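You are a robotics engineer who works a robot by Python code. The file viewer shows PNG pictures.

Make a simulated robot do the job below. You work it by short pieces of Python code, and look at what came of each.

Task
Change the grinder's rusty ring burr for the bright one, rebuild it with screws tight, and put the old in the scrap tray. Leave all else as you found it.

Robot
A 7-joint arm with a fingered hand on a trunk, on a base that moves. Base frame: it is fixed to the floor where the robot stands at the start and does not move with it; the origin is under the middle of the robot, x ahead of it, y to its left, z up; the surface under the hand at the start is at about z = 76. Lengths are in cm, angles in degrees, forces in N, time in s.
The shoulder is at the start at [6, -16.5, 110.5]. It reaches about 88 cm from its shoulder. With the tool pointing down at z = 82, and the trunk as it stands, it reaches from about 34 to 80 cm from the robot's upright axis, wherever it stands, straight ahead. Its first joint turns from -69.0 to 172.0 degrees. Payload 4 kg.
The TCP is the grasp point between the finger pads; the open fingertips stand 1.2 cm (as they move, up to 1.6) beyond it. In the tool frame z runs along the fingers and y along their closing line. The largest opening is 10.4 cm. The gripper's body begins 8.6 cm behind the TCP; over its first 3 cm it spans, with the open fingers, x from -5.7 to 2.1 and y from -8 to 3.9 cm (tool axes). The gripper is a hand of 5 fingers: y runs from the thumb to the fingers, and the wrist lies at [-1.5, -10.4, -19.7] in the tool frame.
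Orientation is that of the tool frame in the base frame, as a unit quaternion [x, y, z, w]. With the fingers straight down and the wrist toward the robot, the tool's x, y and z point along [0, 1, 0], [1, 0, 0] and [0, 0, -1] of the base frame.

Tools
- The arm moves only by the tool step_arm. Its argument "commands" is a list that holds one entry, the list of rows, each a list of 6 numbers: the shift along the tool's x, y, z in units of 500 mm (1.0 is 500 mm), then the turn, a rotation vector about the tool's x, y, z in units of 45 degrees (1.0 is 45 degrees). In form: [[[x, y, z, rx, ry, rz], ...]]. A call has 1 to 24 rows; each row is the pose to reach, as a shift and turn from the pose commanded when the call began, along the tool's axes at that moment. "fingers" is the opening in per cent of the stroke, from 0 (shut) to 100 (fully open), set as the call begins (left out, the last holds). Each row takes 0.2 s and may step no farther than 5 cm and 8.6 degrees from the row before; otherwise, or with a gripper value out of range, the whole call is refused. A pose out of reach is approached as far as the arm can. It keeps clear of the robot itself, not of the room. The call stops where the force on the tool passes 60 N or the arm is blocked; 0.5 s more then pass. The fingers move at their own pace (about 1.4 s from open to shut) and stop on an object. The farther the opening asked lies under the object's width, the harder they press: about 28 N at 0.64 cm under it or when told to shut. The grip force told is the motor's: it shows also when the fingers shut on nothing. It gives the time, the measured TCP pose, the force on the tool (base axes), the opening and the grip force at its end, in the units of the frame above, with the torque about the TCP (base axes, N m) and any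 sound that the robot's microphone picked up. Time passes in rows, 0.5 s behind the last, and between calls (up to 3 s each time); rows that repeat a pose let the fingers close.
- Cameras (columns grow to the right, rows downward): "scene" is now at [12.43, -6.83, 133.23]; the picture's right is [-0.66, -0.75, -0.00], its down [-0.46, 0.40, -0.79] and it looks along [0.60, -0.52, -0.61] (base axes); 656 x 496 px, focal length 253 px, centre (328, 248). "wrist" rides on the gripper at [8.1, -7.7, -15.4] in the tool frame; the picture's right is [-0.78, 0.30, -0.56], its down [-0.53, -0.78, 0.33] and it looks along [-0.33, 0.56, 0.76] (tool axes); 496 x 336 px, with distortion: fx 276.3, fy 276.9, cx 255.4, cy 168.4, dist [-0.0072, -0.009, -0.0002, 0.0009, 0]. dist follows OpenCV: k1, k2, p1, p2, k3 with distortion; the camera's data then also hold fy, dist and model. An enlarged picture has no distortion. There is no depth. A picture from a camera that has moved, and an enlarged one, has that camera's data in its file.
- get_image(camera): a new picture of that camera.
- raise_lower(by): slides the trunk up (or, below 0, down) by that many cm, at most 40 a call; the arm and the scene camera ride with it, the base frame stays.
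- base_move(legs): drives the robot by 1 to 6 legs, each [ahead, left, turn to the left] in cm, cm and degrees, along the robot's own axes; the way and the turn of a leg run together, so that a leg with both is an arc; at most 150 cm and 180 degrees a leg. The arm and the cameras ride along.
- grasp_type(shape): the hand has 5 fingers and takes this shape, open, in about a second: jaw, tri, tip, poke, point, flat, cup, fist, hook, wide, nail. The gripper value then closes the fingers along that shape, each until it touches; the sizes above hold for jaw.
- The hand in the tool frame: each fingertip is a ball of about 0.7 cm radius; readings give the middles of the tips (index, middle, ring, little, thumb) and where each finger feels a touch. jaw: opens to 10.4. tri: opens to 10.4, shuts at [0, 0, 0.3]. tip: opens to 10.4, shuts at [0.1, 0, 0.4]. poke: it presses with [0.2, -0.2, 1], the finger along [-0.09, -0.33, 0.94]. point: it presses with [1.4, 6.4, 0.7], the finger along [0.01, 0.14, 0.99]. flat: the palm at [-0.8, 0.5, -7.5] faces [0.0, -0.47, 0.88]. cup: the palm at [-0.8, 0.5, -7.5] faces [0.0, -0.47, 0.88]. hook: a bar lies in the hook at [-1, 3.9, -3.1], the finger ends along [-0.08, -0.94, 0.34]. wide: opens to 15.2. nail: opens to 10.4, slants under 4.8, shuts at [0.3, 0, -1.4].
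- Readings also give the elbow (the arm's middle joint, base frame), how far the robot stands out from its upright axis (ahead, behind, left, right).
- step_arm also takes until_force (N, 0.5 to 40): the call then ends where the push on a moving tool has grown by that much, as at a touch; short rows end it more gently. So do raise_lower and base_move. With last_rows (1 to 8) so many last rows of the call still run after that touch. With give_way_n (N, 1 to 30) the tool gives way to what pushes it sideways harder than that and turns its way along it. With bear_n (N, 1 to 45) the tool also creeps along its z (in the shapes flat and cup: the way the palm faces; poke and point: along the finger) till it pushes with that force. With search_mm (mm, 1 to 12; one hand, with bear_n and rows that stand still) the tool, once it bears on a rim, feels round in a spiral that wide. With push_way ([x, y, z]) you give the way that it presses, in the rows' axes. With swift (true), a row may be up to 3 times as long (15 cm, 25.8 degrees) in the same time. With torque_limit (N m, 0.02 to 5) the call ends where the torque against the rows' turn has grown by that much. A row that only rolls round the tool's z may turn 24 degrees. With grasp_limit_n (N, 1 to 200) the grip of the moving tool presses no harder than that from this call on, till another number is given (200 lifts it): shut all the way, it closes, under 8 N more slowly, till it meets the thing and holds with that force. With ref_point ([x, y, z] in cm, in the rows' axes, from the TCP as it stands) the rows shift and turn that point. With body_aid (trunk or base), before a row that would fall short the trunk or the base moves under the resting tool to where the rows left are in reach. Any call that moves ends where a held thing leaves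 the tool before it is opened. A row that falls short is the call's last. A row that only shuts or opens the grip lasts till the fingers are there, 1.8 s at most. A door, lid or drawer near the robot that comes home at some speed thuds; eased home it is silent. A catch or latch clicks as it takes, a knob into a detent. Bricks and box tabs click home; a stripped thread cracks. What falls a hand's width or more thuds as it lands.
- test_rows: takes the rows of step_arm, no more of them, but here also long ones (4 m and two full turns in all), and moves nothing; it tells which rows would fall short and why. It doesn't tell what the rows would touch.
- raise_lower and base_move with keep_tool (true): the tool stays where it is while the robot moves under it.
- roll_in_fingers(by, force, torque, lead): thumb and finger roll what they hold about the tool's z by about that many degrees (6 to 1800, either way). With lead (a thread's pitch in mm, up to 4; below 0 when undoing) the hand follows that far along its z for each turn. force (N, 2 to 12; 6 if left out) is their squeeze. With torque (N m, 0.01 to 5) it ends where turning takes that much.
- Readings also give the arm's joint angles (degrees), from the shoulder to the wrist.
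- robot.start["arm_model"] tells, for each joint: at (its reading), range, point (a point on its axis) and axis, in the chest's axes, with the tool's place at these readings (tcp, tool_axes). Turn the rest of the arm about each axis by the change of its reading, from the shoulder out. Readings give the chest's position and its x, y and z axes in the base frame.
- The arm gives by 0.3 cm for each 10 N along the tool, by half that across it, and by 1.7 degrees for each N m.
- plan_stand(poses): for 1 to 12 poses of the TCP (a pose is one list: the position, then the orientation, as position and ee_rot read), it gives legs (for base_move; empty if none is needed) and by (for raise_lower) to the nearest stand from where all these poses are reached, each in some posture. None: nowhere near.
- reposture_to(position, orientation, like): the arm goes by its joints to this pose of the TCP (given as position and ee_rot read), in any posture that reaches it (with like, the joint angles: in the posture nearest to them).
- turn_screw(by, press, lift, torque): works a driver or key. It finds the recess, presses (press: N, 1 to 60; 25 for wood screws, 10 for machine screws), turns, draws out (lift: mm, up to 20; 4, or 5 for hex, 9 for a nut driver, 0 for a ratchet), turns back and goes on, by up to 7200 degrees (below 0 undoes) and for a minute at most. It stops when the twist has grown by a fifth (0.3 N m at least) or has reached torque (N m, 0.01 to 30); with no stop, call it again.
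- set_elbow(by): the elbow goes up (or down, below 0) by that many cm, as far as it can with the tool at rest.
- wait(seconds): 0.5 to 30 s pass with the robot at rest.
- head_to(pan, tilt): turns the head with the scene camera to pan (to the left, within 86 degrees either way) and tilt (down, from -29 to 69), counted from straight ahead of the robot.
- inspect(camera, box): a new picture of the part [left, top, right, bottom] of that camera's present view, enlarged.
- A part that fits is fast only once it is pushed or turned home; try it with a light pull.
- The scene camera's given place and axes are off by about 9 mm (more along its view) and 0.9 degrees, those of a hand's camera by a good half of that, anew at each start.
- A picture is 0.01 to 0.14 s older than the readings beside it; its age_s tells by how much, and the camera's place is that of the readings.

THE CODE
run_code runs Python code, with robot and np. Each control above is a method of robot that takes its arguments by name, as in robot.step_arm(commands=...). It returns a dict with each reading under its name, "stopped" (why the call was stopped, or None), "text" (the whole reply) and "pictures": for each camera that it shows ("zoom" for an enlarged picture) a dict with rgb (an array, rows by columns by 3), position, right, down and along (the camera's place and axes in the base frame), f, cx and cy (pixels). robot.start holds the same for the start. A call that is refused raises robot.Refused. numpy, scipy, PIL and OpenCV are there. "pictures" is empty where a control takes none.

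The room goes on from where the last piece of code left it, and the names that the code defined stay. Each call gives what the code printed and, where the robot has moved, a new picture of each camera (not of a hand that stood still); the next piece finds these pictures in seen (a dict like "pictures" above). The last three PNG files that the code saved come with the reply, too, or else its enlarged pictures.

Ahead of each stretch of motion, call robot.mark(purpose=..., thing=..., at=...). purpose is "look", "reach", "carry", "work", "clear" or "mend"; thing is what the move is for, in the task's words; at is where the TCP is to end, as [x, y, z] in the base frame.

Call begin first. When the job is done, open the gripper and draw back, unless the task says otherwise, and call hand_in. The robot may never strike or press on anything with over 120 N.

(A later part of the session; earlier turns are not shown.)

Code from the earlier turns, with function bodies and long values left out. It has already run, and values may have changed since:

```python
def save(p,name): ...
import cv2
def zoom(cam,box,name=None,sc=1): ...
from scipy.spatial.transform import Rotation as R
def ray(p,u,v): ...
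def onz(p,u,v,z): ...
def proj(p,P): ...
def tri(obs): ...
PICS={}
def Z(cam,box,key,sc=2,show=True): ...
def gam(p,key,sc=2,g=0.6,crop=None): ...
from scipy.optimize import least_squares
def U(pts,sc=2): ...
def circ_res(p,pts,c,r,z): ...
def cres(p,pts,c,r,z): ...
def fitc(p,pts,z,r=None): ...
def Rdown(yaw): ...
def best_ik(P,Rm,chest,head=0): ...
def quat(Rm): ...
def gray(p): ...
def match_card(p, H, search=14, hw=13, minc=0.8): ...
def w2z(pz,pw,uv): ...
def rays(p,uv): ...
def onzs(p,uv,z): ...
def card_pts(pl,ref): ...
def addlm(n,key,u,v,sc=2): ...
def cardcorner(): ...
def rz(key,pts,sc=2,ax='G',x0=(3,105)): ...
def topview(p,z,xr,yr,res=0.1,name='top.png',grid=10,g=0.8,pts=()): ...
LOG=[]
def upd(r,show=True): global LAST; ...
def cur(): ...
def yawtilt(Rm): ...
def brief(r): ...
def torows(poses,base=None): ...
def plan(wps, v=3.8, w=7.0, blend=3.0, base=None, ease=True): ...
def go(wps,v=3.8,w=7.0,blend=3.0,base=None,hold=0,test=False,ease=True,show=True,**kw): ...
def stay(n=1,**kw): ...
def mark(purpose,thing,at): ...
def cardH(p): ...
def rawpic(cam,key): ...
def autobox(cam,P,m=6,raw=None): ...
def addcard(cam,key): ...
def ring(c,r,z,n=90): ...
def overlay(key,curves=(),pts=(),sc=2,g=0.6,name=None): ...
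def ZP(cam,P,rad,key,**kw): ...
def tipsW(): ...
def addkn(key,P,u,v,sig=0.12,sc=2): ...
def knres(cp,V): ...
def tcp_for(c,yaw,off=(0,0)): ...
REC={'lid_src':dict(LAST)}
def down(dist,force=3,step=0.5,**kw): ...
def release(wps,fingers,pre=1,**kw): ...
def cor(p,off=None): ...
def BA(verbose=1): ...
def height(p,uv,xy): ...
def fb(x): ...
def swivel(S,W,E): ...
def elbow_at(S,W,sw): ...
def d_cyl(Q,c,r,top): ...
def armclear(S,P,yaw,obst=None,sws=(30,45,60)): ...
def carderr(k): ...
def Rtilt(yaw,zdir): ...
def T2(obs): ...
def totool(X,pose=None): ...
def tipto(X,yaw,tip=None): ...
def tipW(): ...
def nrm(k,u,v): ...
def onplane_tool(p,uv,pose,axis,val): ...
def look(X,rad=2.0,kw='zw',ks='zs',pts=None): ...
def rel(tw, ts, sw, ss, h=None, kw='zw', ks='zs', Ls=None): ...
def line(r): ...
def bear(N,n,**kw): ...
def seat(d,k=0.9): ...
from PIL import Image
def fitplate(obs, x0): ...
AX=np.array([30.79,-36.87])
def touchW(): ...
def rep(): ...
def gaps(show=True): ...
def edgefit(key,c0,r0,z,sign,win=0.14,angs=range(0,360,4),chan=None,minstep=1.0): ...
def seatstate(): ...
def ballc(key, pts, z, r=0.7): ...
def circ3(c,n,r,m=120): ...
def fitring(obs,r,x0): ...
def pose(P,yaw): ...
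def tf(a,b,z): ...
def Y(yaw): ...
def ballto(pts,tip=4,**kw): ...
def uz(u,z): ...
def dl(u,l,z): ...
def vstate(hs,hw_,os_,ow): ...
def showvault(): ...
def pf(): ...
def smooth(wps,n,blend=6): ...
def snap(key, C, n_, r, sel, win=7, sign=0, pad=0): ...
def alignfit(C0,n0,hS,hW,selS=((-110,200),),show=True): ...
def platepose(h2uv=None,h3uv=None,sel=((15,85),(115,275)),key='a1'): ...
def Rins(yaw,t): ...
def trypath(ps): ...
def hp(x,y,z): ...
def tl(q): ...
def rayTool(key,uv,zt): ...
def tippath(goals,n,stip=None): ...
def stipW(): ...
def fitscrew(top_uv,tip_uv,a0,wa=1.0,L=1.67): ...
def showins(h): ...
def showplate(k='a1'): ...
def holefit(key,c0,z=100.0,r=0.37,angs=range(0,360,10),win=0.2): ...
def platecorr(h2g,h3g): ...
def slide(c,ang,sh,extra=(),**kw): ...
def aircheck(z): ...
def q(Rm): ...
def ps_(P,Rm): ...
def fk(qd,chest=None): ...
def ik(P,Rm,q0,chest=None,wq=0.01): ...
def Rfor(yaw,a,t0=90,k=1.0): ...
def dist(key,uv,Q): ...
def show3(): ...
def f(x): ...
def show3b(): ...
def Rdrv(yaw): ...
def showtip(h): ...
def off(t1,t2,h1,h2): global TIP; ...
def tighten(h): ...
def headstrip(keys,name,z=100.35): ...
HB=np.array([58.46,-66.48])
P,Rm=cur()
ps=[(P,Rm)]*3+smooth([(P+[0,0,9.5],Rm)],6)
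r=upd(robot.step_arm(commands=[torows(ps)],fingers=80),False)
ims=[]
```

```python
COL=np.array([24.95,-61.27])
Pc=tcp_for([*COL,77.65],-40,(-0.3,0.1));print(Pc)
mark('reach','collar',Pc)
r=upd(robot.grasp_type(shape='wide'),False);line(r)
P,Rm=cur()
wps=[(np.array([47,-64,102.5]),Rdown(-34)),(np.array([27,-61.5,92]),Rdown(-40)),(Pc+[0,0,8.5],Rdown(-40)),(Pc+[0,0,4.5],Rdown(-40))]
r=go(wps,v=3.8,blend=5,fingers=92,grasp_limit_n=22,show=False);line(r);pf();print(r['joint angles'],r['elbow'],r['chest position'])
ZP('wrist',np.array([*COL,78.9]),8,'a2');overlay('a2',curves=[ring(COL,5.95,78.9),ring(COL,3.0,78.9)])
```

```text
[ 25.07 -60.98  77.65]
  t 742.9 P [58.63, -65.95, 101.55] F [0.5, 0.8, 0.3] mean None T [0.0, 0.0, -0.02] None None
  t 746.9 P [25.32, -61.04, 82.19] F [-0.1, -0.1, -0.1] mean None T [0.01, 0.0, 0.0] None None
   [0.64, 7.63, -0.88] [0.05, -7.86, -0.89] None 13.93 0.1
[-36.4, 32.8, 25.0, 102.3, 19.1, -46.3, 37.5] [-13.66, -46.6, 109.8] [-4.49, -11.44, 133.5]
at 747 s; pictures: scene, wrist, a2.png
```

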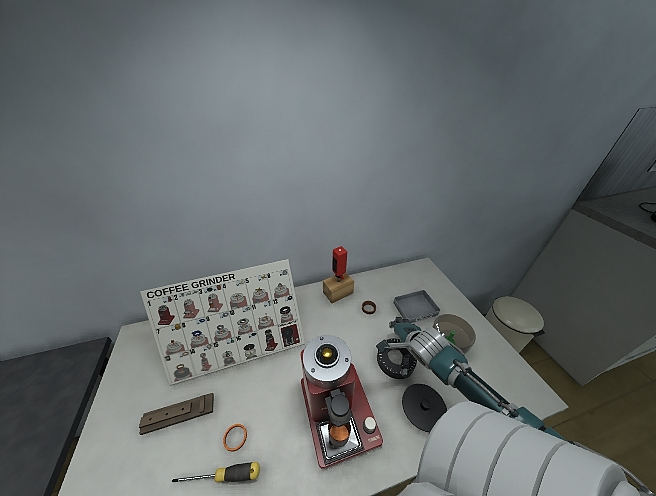

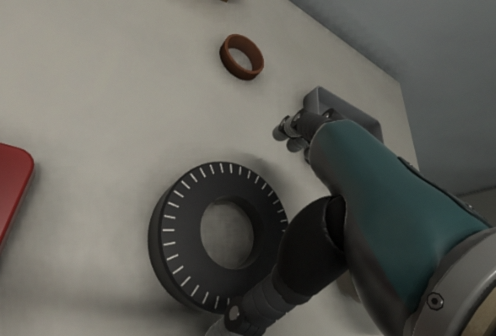

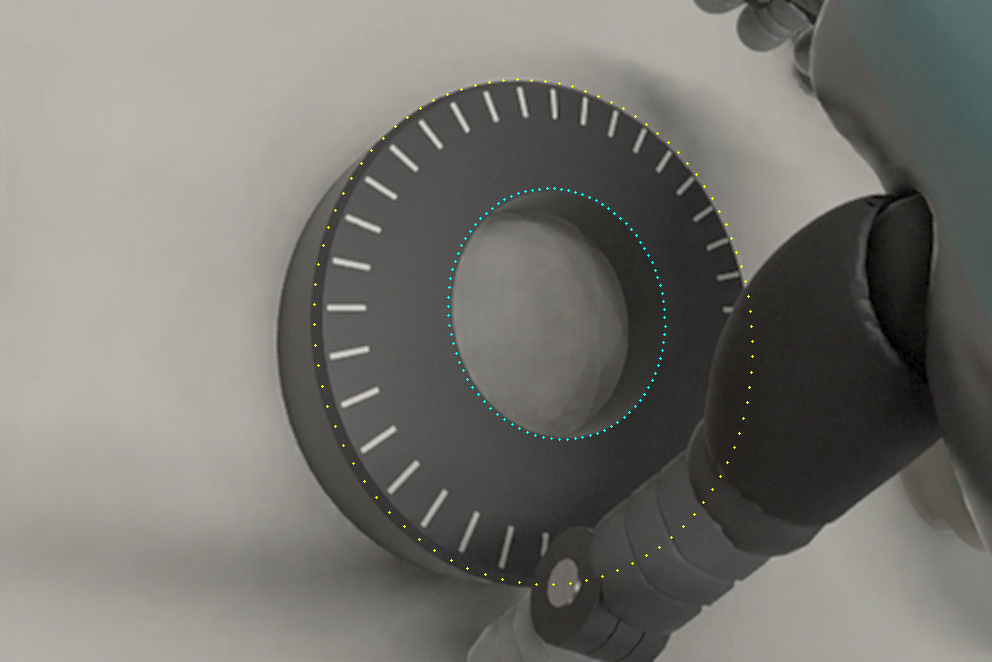

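```python
ps=smooth([(Pc,Rdown(-40))],5)
r=upd(robot.step_arm(commands=[torows(ps)]),False);line(r)
r=upd(robot.step_arm(commands=[[[0]*6]],fingers=66,grasp_limit_n=22),False);line(r);pf()
REC['col_src2']=r
P,Rm=cur();print((np.r_[COL,78.9]-P)@Rm)
```

```text
t 748.4 P [25.02, -61.11, 77.68] F [-0.5, 0.4, 0.1] mean None T [0.01, 0.0, 0.02] None None
  t 749.7 P [25.18, -61.27, 77.98] F [0.3, 0.5, 4.5] mean [-0.1, -0.09, 2.87] T [-0.16, -0.22, -0.04] None None
   [0.62, 6.51, 0.02] [0.07, -7.15, -0.48] [[0.63, 5.34, -1.06], None, None, None, [0.1, -6.4, -0.93]] 12.05 5.1
[-0.15 -0.17 -0.92]
at 750 s; pictures: scene, wrist
```

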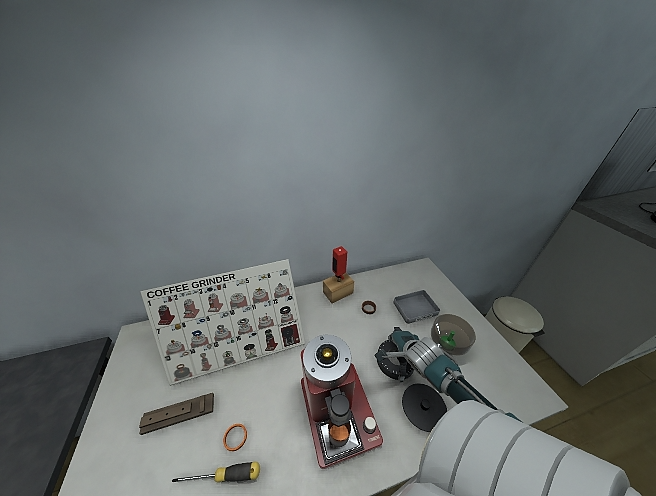

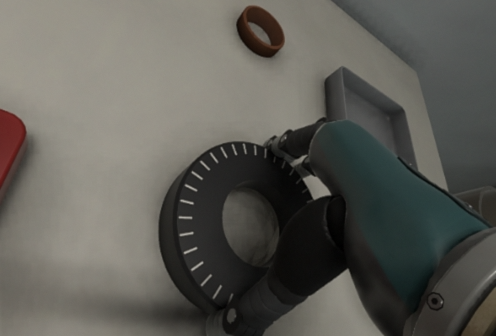

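```python
r=robot.get_image(camera='wrist');print(r['text'])
Z('wrist',[140,110,380,336],'a2')
for i,r_ in enumerate(LOG):
    if isinstance(r_,dict) and r_.get('shape')=='wide' and r_['clock']<100: print(i,r_['clock'],r_['position'],r_['gripper_width'],r_['finger_force'],r_['contact_force'],r_['fingertips'][0],r_['fingertips'][4],r_.get('touch'))
```

```text
taken
9 24.9 [30.95, -36.93, 117.02] 15.05 0.0 [0.9, -0.1, -0.6] [0.61, 8.22, -1.39] [-0.2, -8.29, -1.37] None
10 26.5 [30.93, -36.59, 112.07] 12.96 0.1 [0.7, 0.2, 0.7] [0.6, 7.11, -0.52] [0.0, -7.33, -0.57] None
11 27.7 [30.72, -36.6, 110.56] 13.54 0.1 [0.4, 0.9, -0.1] [0.59, 7.39, -0.68] [0.04, -7.59, -0.82] None
12 28.9 [30.74, -36.56, 110.59] 12.27 13.6 [0.3, 0.6, 0.4] [0.55, 6.76, -0.26] [0.01, -7.19, -0.53] [None, [-0.97, 5.72, 0.26], None, None, [-0.21, -6.24, -1.38]]
13 30.2 [30.65, -36.81, 111.34] 11.13 21.8 [-2.0, 0.4, -2.5] [0.58, 6.53, -0.07] [0.2, -6.39, -0.06] [[0.52, 5.97, -1.34], [-1.12, 5.97, 0.39], [-2.5, 5.67, -0.14], None, [0.06, -5.83, -1.12]]
14 31.8 [30.7, -36.78, 115.28] 11.09 22.4 [-0.3, -0.5, -1.7] [0.74, 6.55, -0.11] [0.04, -6.48, -0.05] [[0.68, 5.91, -1.28], [-0.99, 6.05, 0.28], [-2.48, 5.77, 0.02], None, [-0.06, -5.77, -1.08]]
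15 36.8 [16.53, -75.96, 89.78] 11.06 21.8 [-0.3, 0.2, -1.0] [0.59, 6.36, -0.15] [0.12, -6.6, -0.05] [[0.62, 6.0, -1.24], [-0.94, 5.92, 0.38], [-2.42, 5.63, 0.0], None, [0.1, -5.86, -1.02]]
16 39.1 [16.31, -75.92, 86.71] 11.06 21.8 [-0.2, -0.4, 0.5] [0.59, 6.36, -0.15] [0.12, -6.6, -0.05] [[0.53, 5.98, -1.22], [-1.01, 5.86, 0.33], [-2.46, 5.5, 0.06], None, [0.05, -5.83, -0.97]]
17 42.7 [16.46, -76.03, 91.63] 14.4 0.1 [-0.3, -0.2, 0.1] [0.67, 7.93, -1.16] [0.0, -8.03, -1.11] None
18 46.1 [30.91, -36.56, 105.57] 13.68 0.1 [0.4, 0.4, 0.2] [0.63, 7.54, -0.82] [0.05, -7.66, -0.79] None
19 47.5 [30.85, -37.07, 100.39] 13.68 0.1 [0.3, -0.7, -0.1] [0.63, 7.54, -0.82] [0.05, -7.66, -0.79] None
20 49.2 [30.69, -37.07, 100.56] 11.52 21.8 [0.9, -1.7, 3.2] [0.6, 6.71, -0.17] [0.0, -6.35, -0.05] [[0.57, 6.09, -1.23], [-1.04, 5.95, 0.12], [-2.55, 5.51, -0.12], None, [0.13, -5.96, -0.7]]
21 49.7 [30.68, -37.07, 100.6] 11.38 21.8 [-0.7, -1.8, 4.9] [0.6, 6.71, -0.17] [0.06, -6.39, -0.03] [[0.63, 6.09, -1.17], [-0.96, 5.96, 0.16], [-2.6, 5.58, -0.07], None, [0.24, -5.89, -0.75]]
22 52.2 [30.69, -37.02, 105.32] 11.24 22.0 [0.7, 0.9, -0.7] [0.72, 6.7, -0.24] [-0.21, -6.43, -0.05] [[0.77, 6.1, -1.2], [-0.95, 6.09, 0.06], [-2.53, 5.54, -0.09], None, [-0.03, -5.81, -0.92]]
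23 55.9 [25.01, -60.96, 79.75] 11.3 22.5 [0.1, 0.2, -0.8] [0.62, 6.6, -0.3] [0.09, -6.38, -0.21] [[0.64, 6.15, -1.13], [-0.99, 5.99, 0.09], [-2.5, 5.47, -0.1], None, [0.24, -5.88, -1.03]]
24 57.8 [25.14, -61.12, 77.64] 11.25 22.1 [0.1, -0.7, -0.4] [0.62, 6.6, -0.3] [-0.11, -6.44, -0.1] [[0.69, 6.12, -1.09], [-0.83, 6.01, 0.15], [-2.49, 5.52, 0.04], None, [0.05, -5.94, -1.0]]
25 62.3 [37.96, -56.88, 103.88] 14.08 0.1 [0.1, 0.7, -0.1] [0.6, 7.6, -0.88] [0.0, -7.83, -0.95] None
26 64.2 [33.26, -68.03, 103.9] 14.08 0.2 [-0.4, -0.3, 0.0] [0.6, 7.6, -0.88] [0.0, -7.83, -0.95] None
at 750 s; pictures: a2.png
```

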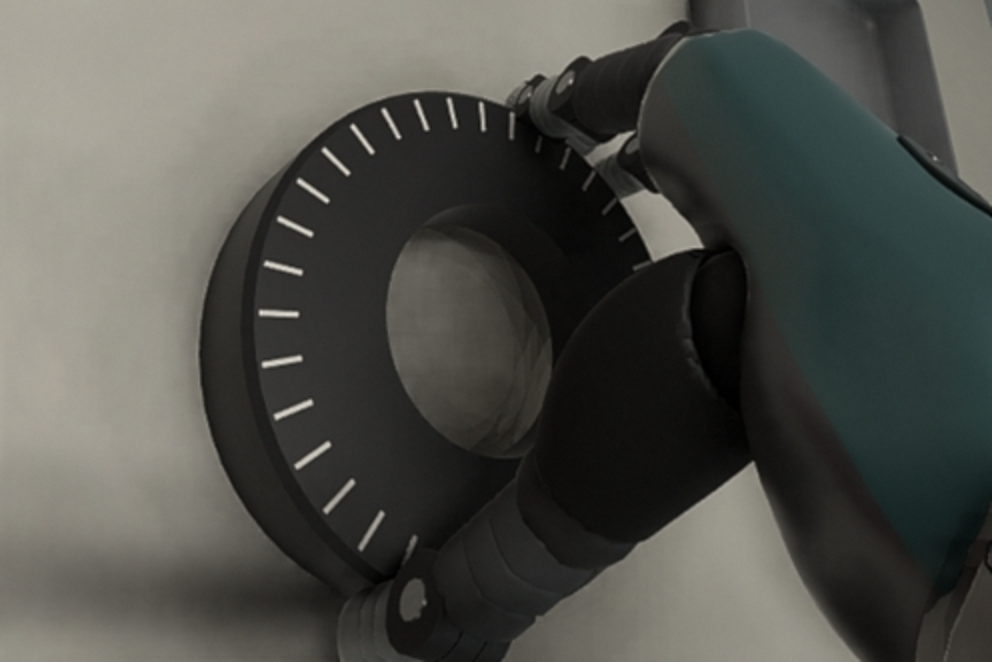

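```python
mark('carry','collar',[30.7,-37.07,100.6])
r=upd(robot.raise_lower(by=7.5),False);line(r);pf();print(r['chest position'])
P,Rm=cur()
ZP('wrist',P+[0,0,1.0],7.5,'a2');c0=P+Rm@np.array([-0.2,0,-1.0]);overlay('a2',curves=[ring(c0[:2],5.95,c0[2]),ring(c0[:2],3.0,c0[2])])
```

```text
t 751.0 P [25.0, -61.1, 81.81] F [-0.4, 0.1, 0.4] mean None T [0.0, 0.0, 0.01] None the held thing left the tool; the commanded pose is now the measured one
   [0.54, 4.79, 0.61] [-0.02, -5.6, 0.08] None 10.74 11.8
[-4.54, -11.44, 136.97]
at 751 s; pictures: scene, wrist, a2.png
```

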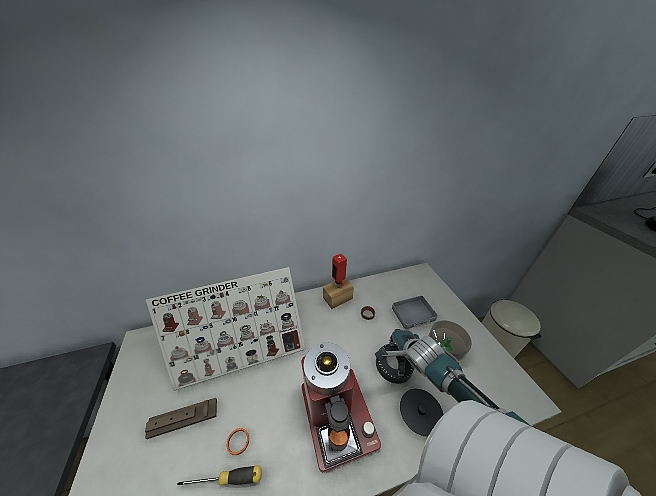

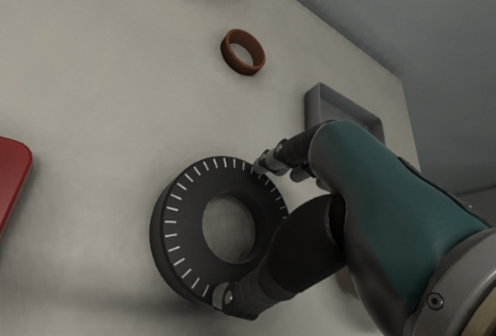

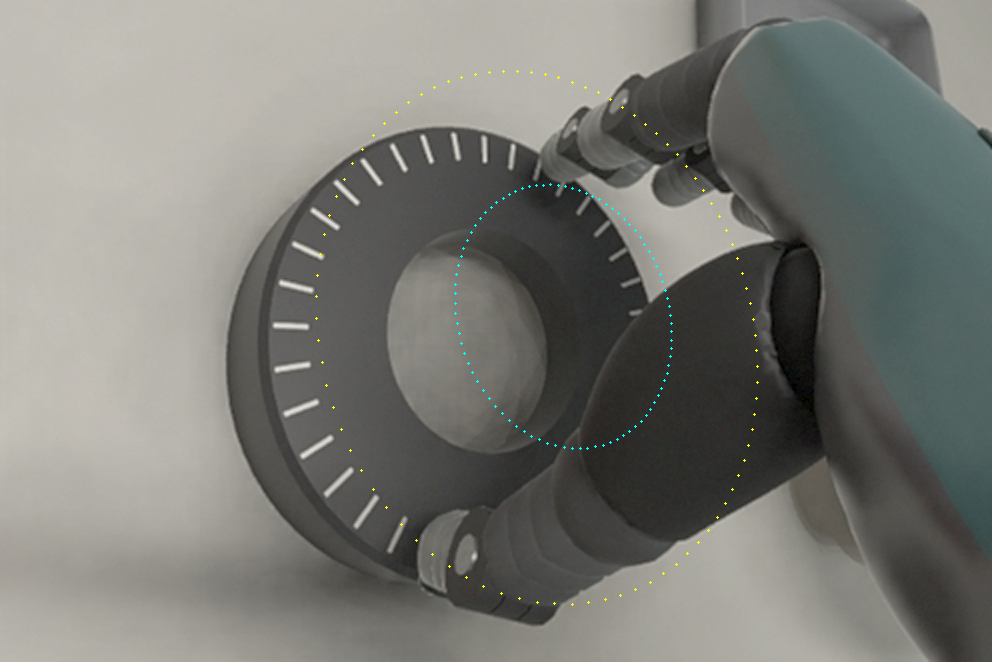

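```python
pts=[(388,345),(400,278),(440,238),(500,236),(562,290),(583,365),(555,437),(495,452),(425,418)]
print(fitc(cor(PICS['a2']),U(pts),78.9))
COL=fitc(cor(PICS['a2']),U(pts),78.9)[0][:2]
Pc=tcp_for([*COL,77.6],-40,(-0.3,0.1));print(Pc)
mark('mend','collar',Pc)
P,Rm=cur()
ps=[(P,Rm)]*2+smooth([(Pc,Rdown(-40))],6)
r=upd(robot.step_arm(commands=[torows(ps)],fingers=90),False);line(r);pf()
r=upd(robot.step_arm(commands=[[[0]*6]*9],fingers=66,grasp_limit_n=22),False);line(r);pf()
P,Rm=cur();print((np.r_[COL,78.9]-P)@Rm)
```

```text
(array([ 24.84, -61.43,   2.94]), np.float64(0.09913878661218084))
[ 24.95 -61.14  77.6 ]
  t 753.4 P [24.98, -61.07, 77.68] F [-0.4, 0.6, 0.1] mean None T [0.02, -0.01, 0.0] None None
   [0.61, 7.51, -0.77] [0.09, -7.62, -0.82] None 13.74 0.1
  t 756.0 P [25.12, -61.07, 77.97] F [-1.6, 0.5, 6.7] mean [-0.74, 0.48, 3.67] T [-0.04, -0.02, -0.08] None None
   [0.72, 6.73, -0.09] [0.08, -6.47, -0.08] [[0.7, 5.95, -0.89], [-1.0, 6.09, 0.12], [-2.6, 5.79, 0.02], None, [0.12, -5.85, -0.82]] 10.96 21.8
[-0.46  0.02 -0.93]
at 756 s; pictures: scene, wrist
```

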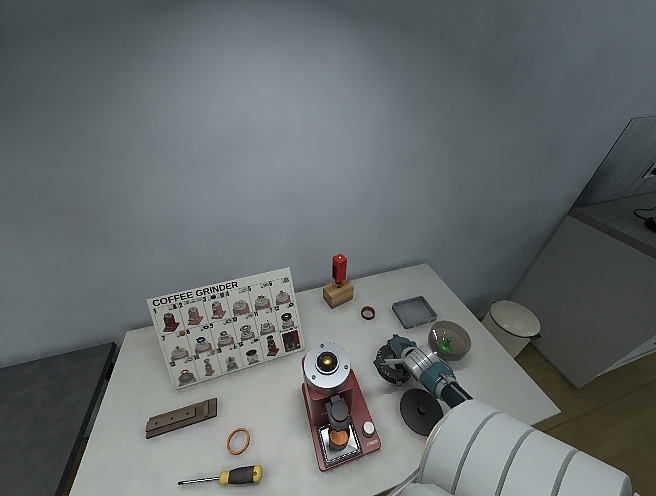

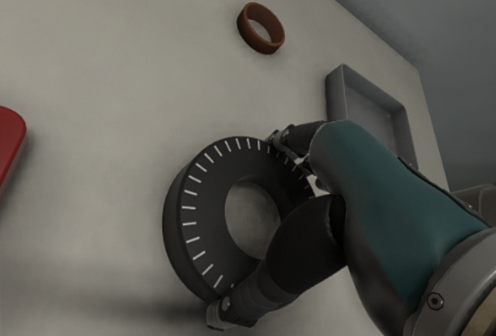

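```python
mark('carry','collar',[30.7,-37.07,100.8])
r=upd(robot.raise_lower(by=4.2),False);line(r);pf();print(r['chest position'])
P,Rm=cur()
ZP('wrist',P+[0,0,1.0],7.5,'a2');c0=P+Rm@np.array([-0.4,0,-0.93]);overlay('a2',curves=[ring(c0[:2],5.95,c0[2]),ring(c0[:2],2.97,c0[2])])
```

```text
t 757.2 P [25.02, -61.17, 81.94] F [0.1, -0.9, -0.7] mean None T [-0.03, -0.03, 0.0] None None
   [0.72, 6.73, -0.09] [0.0, -6.49, -0.05] [[0.67, 6.13, -0.93], [-0.95, 6.22, 0.08], [-2.49, 5.74, 0.08], None, [0.09, -5.81, -0.8]] 11.01 22.2
[-4.46, -11.37, 141.38]
at 757 s; pictures: scene, wrist, a2.png
```

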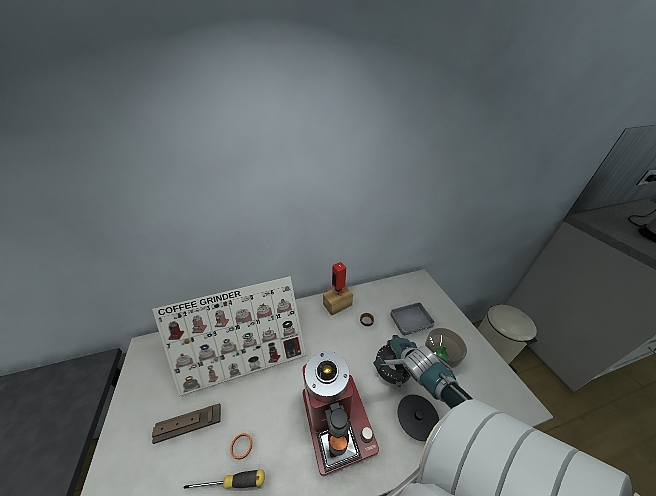

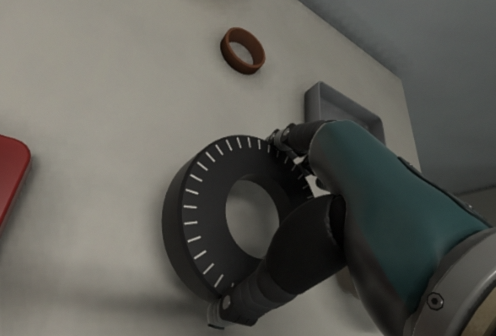

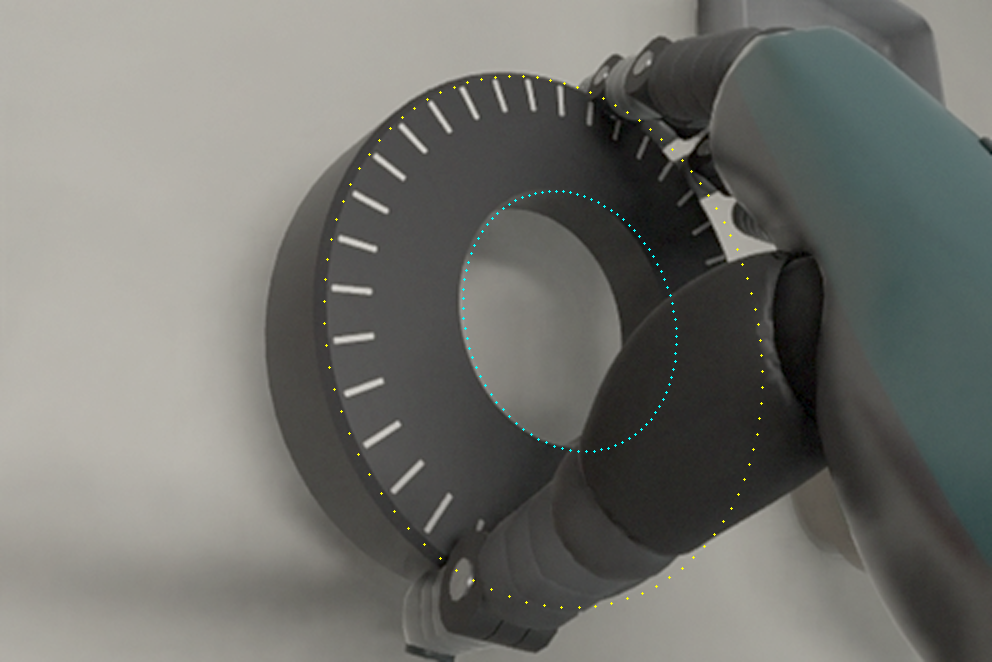

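```python
CO=np.array([-0.28,0.03,-0.93])
Pt=np.array([30.82,-36.88,105.0])-Rdown(20)@CO;print(Pt)
wps=[(np.array([25.2,-60.5,99.]),Rdown(-28)),(np.array([27,-52,107.5]),Rdown(-8)),(Pt+[-0.3,-1.2,2.8],Rdown(18)),(Pt,Rdown(20))]
ps=plan(wps,v=3.2,w=6,blend=4);ps+=[ps[-1]];t=trypath(ps);print(len(ps),t)
if t.startswith('every'):
    r=upd(robot.step_arm(commands=[torows(ps)]),False);line(r);pf();print(r['joint angles'],r['elbow'],r['chest position'])
    P,Rm=cur();c0=P+Rm@CO;print(c0)
    for cam,k in (('wrist','a2'),('scene','a1')):
        ZP(cam,np.array([30.82,-36.88,102.5]),7.5,k);overlay(k,curves=[ring(c0[:2],5.95,c0[2]),ring(c0[:2],2.97,c0[2]),ring(AX,5.55,100),ring(AX,2.85,101)])
```

```text
[ 30.7  -36.63 104.07]
18 every row is in reach
  t 761.1 P [30.82, -36.61, 104.1] F [-0.3, -0.9, -1.6] mean None T [0.01, -0.01, 0.02] None None
   [0.69, 6.62, -0.17] [0.09, -6.5, -0.07] [[0.64, 6.0, -0.79], [-0.99, 6.13, 0.18], [-2.64, 5.53, 0.1], None, [0.2, -5.96, -0.84]] 10.98 21.9
[-33.3, 56.0, 10.4, 133.4, 43.7, -55.0, 12.3] [-6.84, -55.77, 124.48] [-4.43, -11.39, 141.17]
[ 30.94 -36.86 105.03]
at 761 s; pictures: scene, wrist, a2.png, a1.png
```

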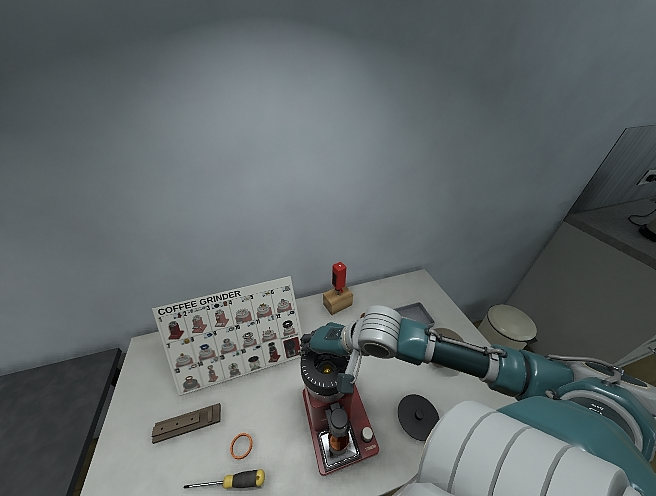

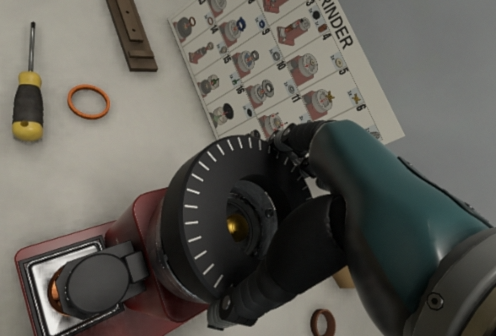

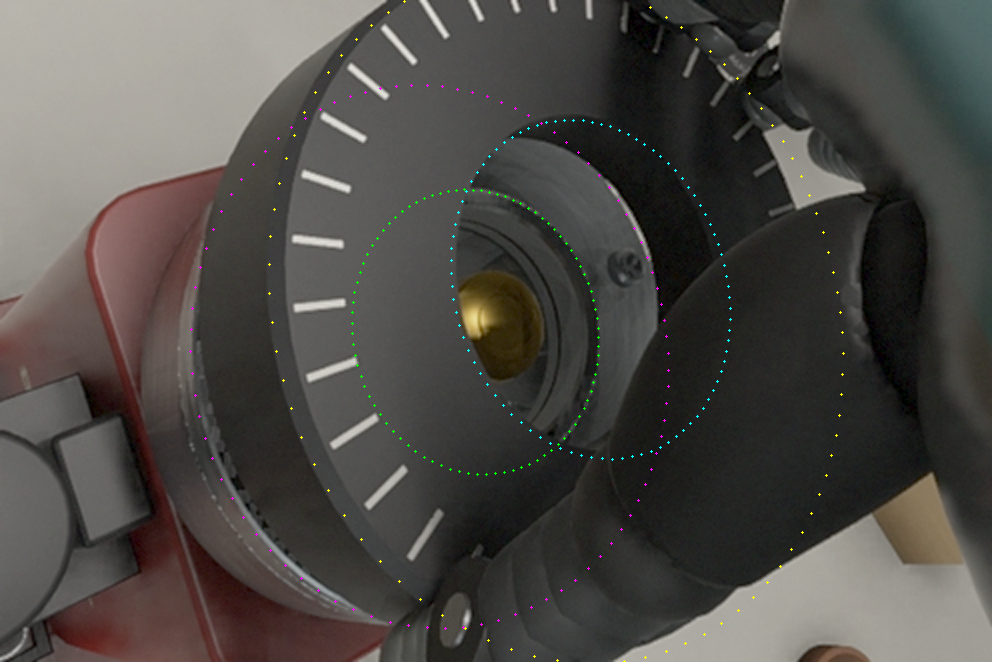

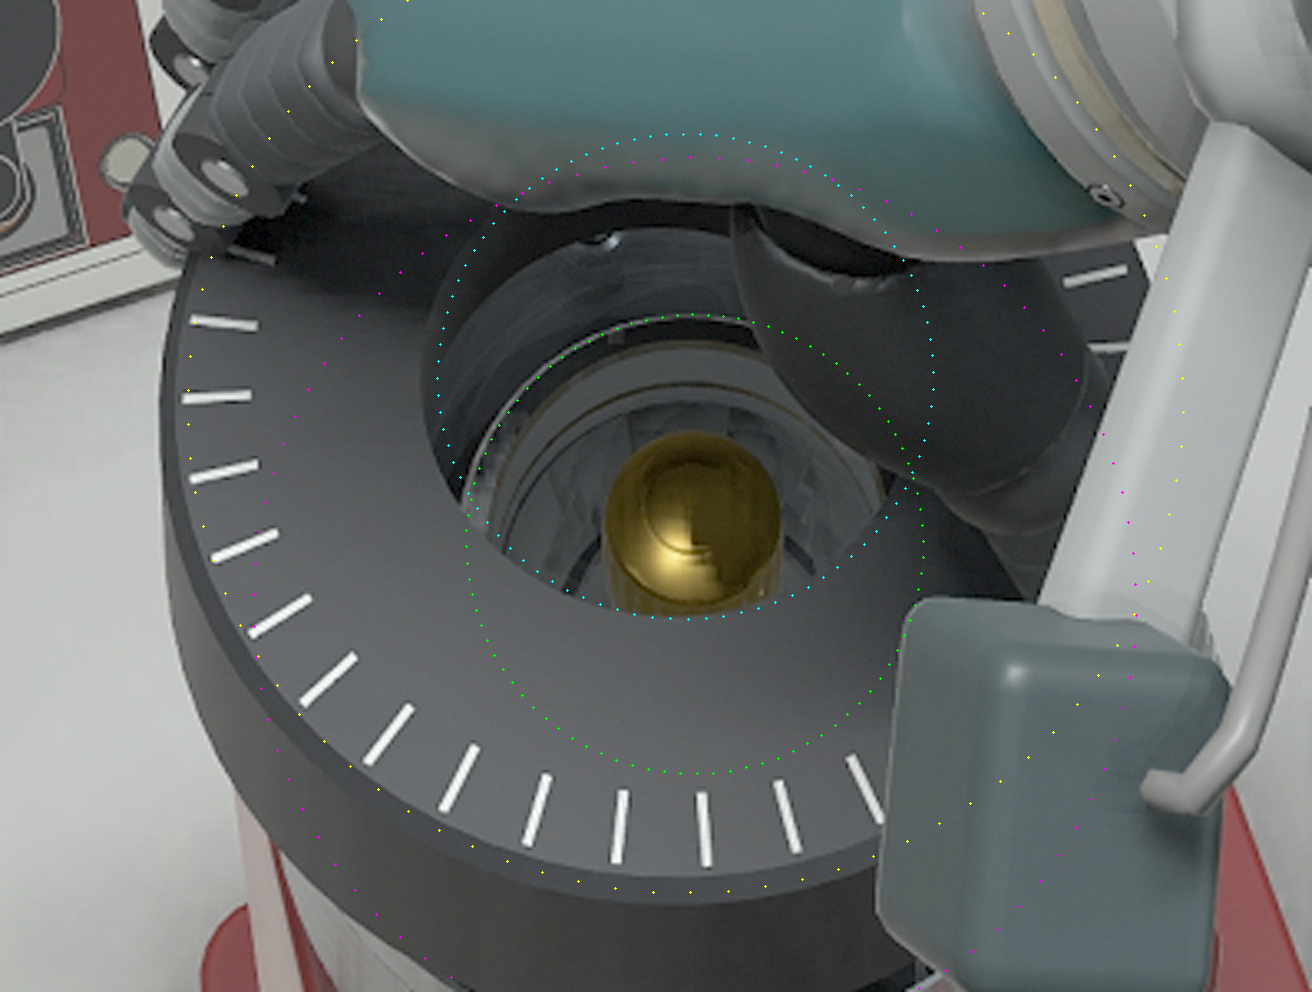

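```python
def fitmulti(obs,r0,x0):
    # obs: (key,pts,index of radius)
    def res(x):
        c=x[:3];n=np.array([x[3],x[4],1.]);n/=np.linalg.norm(n);out=[]
        for key,pts,j in obs:
            o,d=rays(cor(PICS[key]),U(pts));t=((c-o)@n)/(d@n);Q=o+d*t[:,None]
            out+=list(np.linalg.norm(Q-c,axis=1)-x[5+j])
        return np.r_[out,0.5*(x[5:]-np.array(r0))]
    s=least_squares(res,[*x0,0,0,*r0]);n=np.array([s.x[3],s.x[4],1.]);n/=np.linalg.norm(n)
    print('c',s.x[:3].round(2),'n',n.round(3),'tilt',np.degrees(np.arccos(n[2])).round(1),'r',s.x[5:].round(2),'res',np.std(s.fun).round(3))
    return s.x[:3],n
obs=[('a1',[(257,325),(250,395),(257,465),(277,534),(310,598),(354,656),(410,707),(475,746),(547,775),(623,791),(702,793),(779,782),(851,758),(1066,283)],0),
('a1',[(191,320),(183,399),(191,479),(213,558),(250,634),(302,704),(367,764),(443,810),(527,845),(616,863),(707,866),(797,852),(1127,269)],1),
('a1',[(421,375),(430,445),(463,510),(520,570),(580,600),(680,617),(780,594),(850,553),(897,495),(440,290)],2),
('a2',[(415,63),(387,96),(365,139),(350,189),(343,244),(345,303),(356,361),(377,419),(405,468),(440,512),(446,37),(589,18),(686,77),(712,106),(735,138),(757,173),(770,212)],0),
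('a2',[(384,28),(349,66),(321,115),(302,174),(293,239),(294,308),(307,378),(332,446),(367,508),(410,558)],1),
('a2',[(470,190),(456,250),(460,320),(485,380),(530,425),(520,133),(570,118)],2)]
cc,nn=fitmulti(obs,[4.95,5.75,2.97],c0)
P,Rm=cur();print((cc-P)@Rm,nn@Rm)
for k in('a1','a2'): overlay(k,curves=[circ3(cc,nn,5.85),circ3(cc,nn,2.97),circ3(cc-2.9*nn,nn,6.05)])
```

```text
c [ 31.28 -36.89 104.54] n [ 0.01 -0.05  1.  ] tilt 3.2 r [5.04 5.83 3.02] res 0.043
[-0.42  0.34 -0.44] [-0.06 -0.01 -1.  ]
at 761 s; pictures: a1.png, a2.png
```

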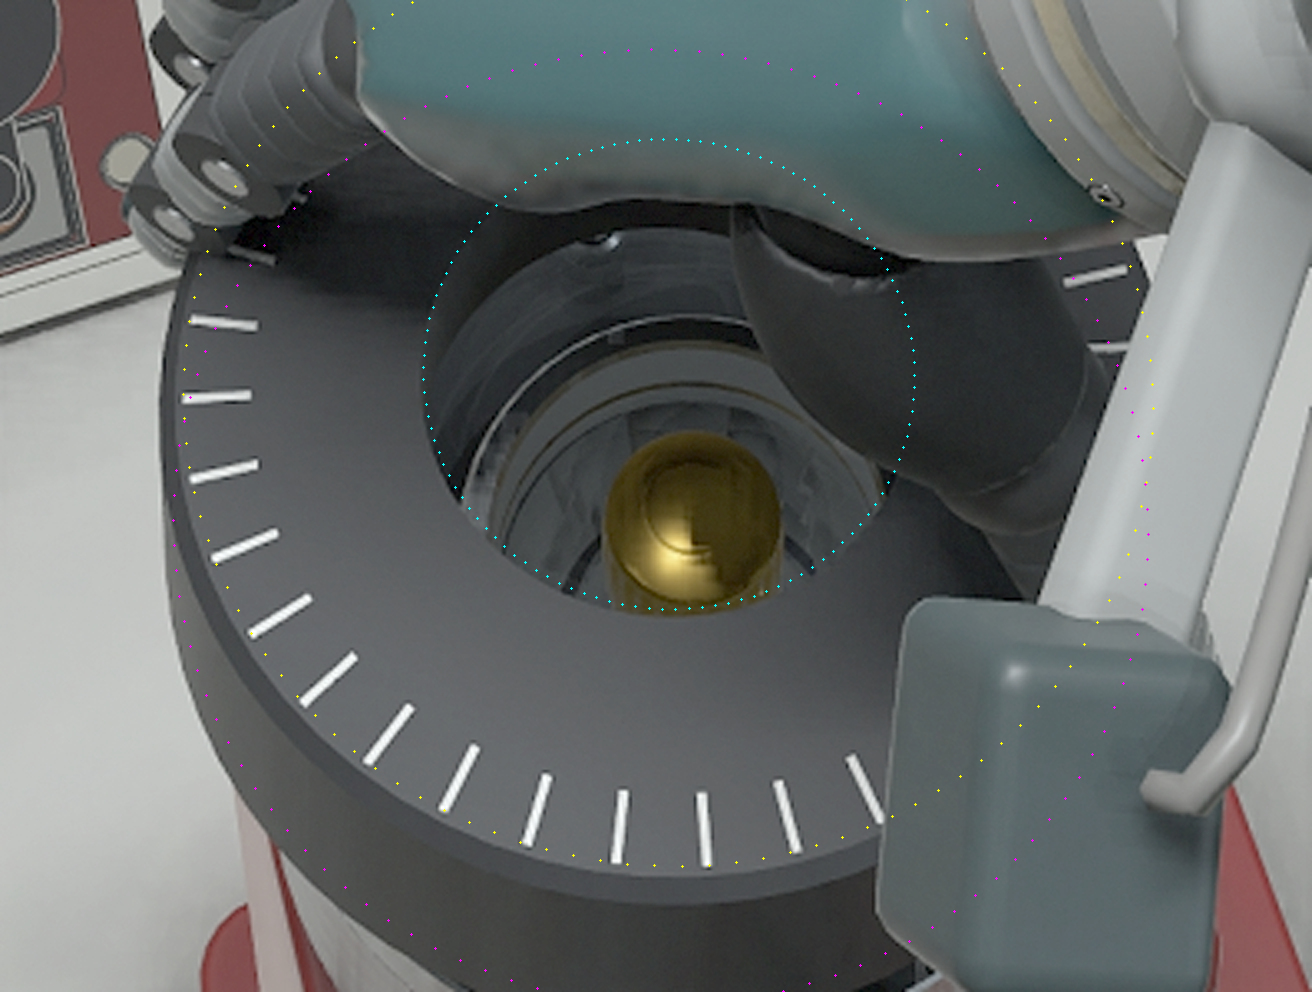

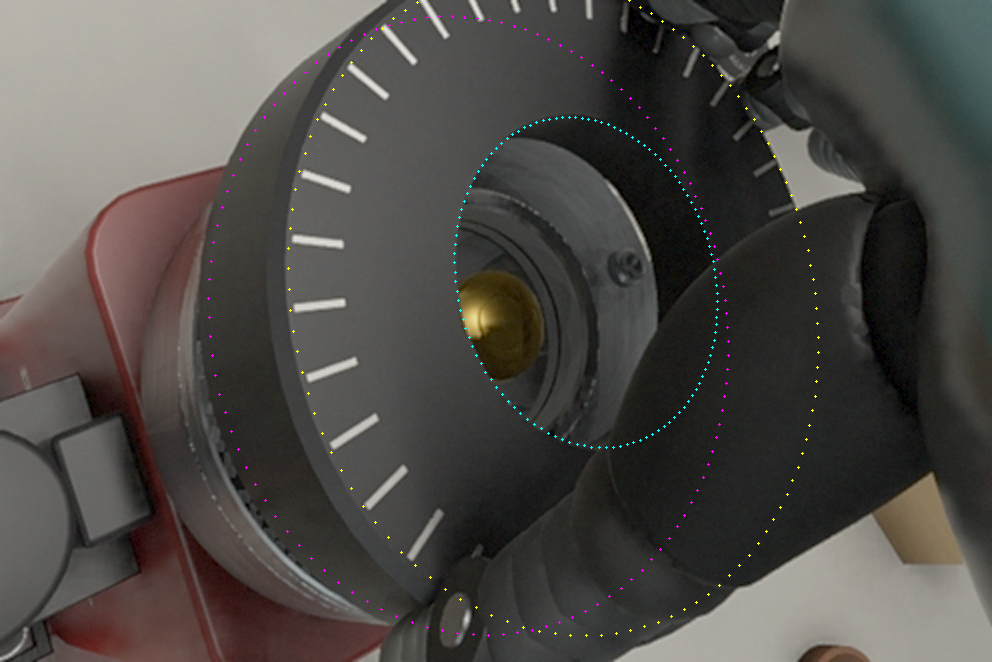

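```python
P,Rm=cur()
cc2=np.array([31.1,-36.77,104.92]);nn2=np.array([0.01,-0.045,1.0]);nn2/=np.linalg.norm(nn2)
CO=(cc2-P)@Rm;NO=nn2@Rm;print(CO,NO)
Rn=R.from_rotvec(np.cross(nn2,[0,0,1.])).as_matrix()@Rm
Pn=np.array([30.82,-36.88,103.35])-Rn@CO
ps=smooth([(Pn,Rn)],4);ps+=[ps[-1]]
r=upd(robot.step_arm(commands=[torows(ps)]),False);line(r);pf()
def showcol():
    P,Rm=cur();c0=P+Rm@CO;n0=Rm@NO;print('c',c0,n0)
    for cam,k in (('wrist','a2'),('scene','a1')):
        ZP(cam,np.array([30.82,-36.88,101.5]),7.5,k);overlay(k,curves=[circ3(c0,n0,5.83),circ3(c0,n0,2.99),ring(AX,5.55,100),ring(AX,2.85,101)])
showcol()
```

```text
[-0.25  0.21 -0.82] [-0.05 -0.01 -1.  ]
  t 762.3 P [30.54, -36.93, 102.34] F [0.9, 0.7, -0.8] mean None T [0.02, 0.0, -0.03] None None
   [0.69, 6.62, -0.17] [0.09, -6.5, -0.07] [[0.69, 6.0, -0.75], [-1.0, 6.05, 0.25], [-2.61, 5.48, 0.17], None, [0.2, -5.82, -0.79]] 10.95 22.1
c [ 30.81 -37.06 103.17] [-0.01 -0.    1.  ]
at 762 s; pictures: scene, wrist, a2.png, a1.png
```

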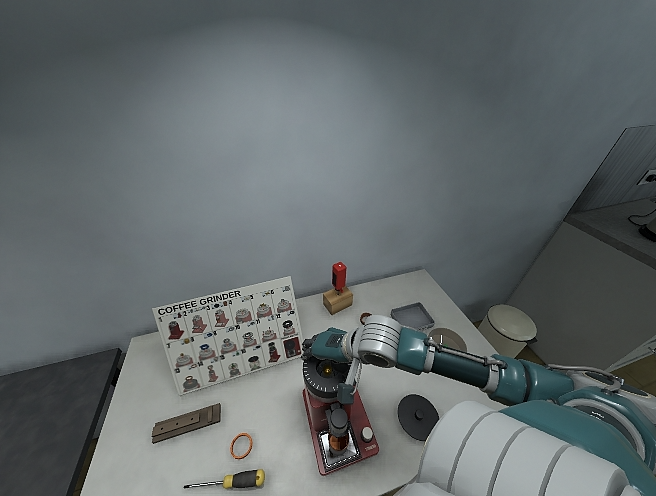

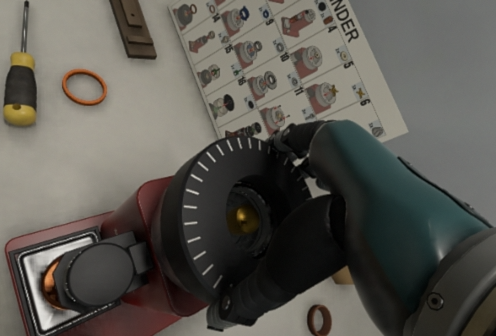

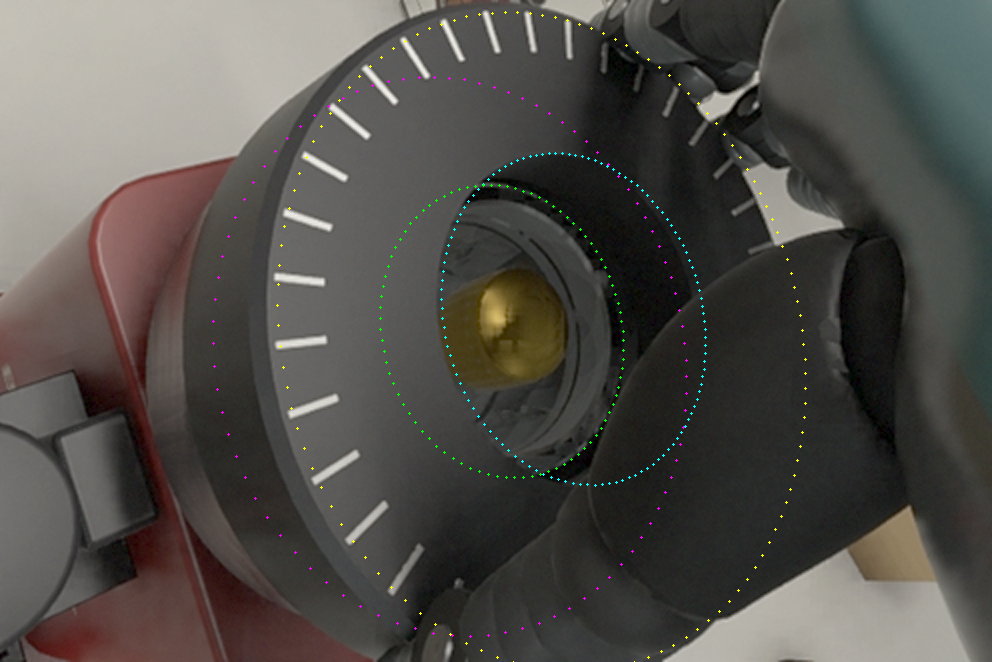

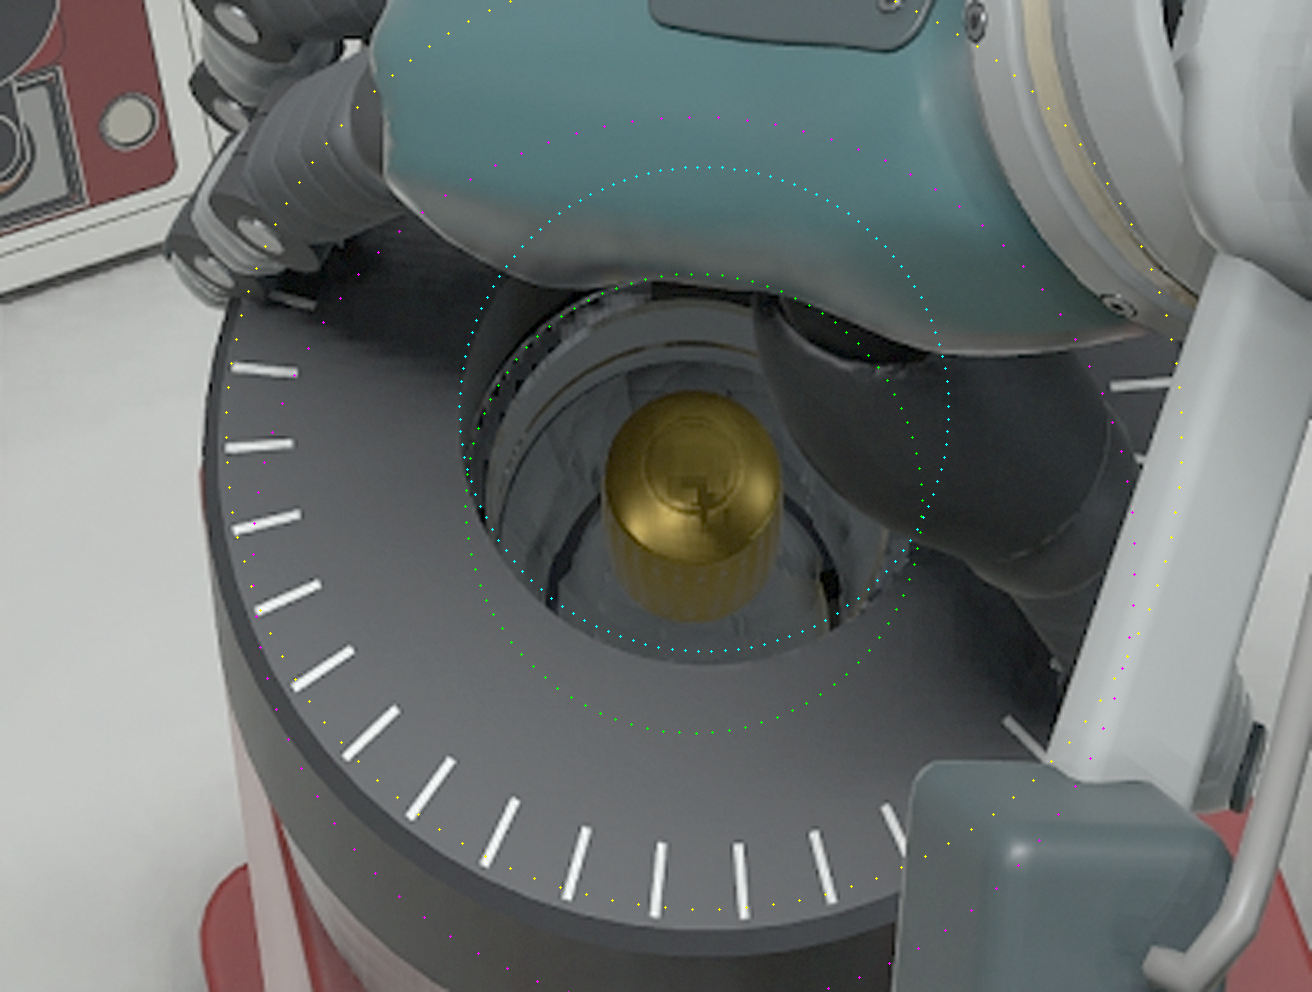

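```python
P,Rm=cur()
sh=np.array([0.04,0.14,0])
ps=[(P+sh*0.7,Rm),(P+sh-[0,0,0.1],Rm)]+[(P+sh-[0,0,z_],Rm) for z_ in (0.35,0.65,0.95,1.25,1.55)]
r=upd(robot.step_arm(commands=[torows(ps)],until_force=4),False);line(r);pf()
showcol()
```

```text
t 764.2 P [30.51, -36.77, 100.96] F [1.5, -2.4, 0.9] mean None T [0.0, -0.01, -0.04] None None
   [0.68, 6.66, -0.14] [-0.11, -6.5, -0.15] [[0.7, 6.0, -0.82], [-0.95, 6.08, 0.19], [-2.66, 5.57, 0.21], None, [0.02, -5.91, -0.8]] 10.95 22.4
c [ 30.78 -36.9  101.79] [-0.01 -0.    1.  ]
at 764 s; pictures: scene, wrist, a2.png, a1.png
```

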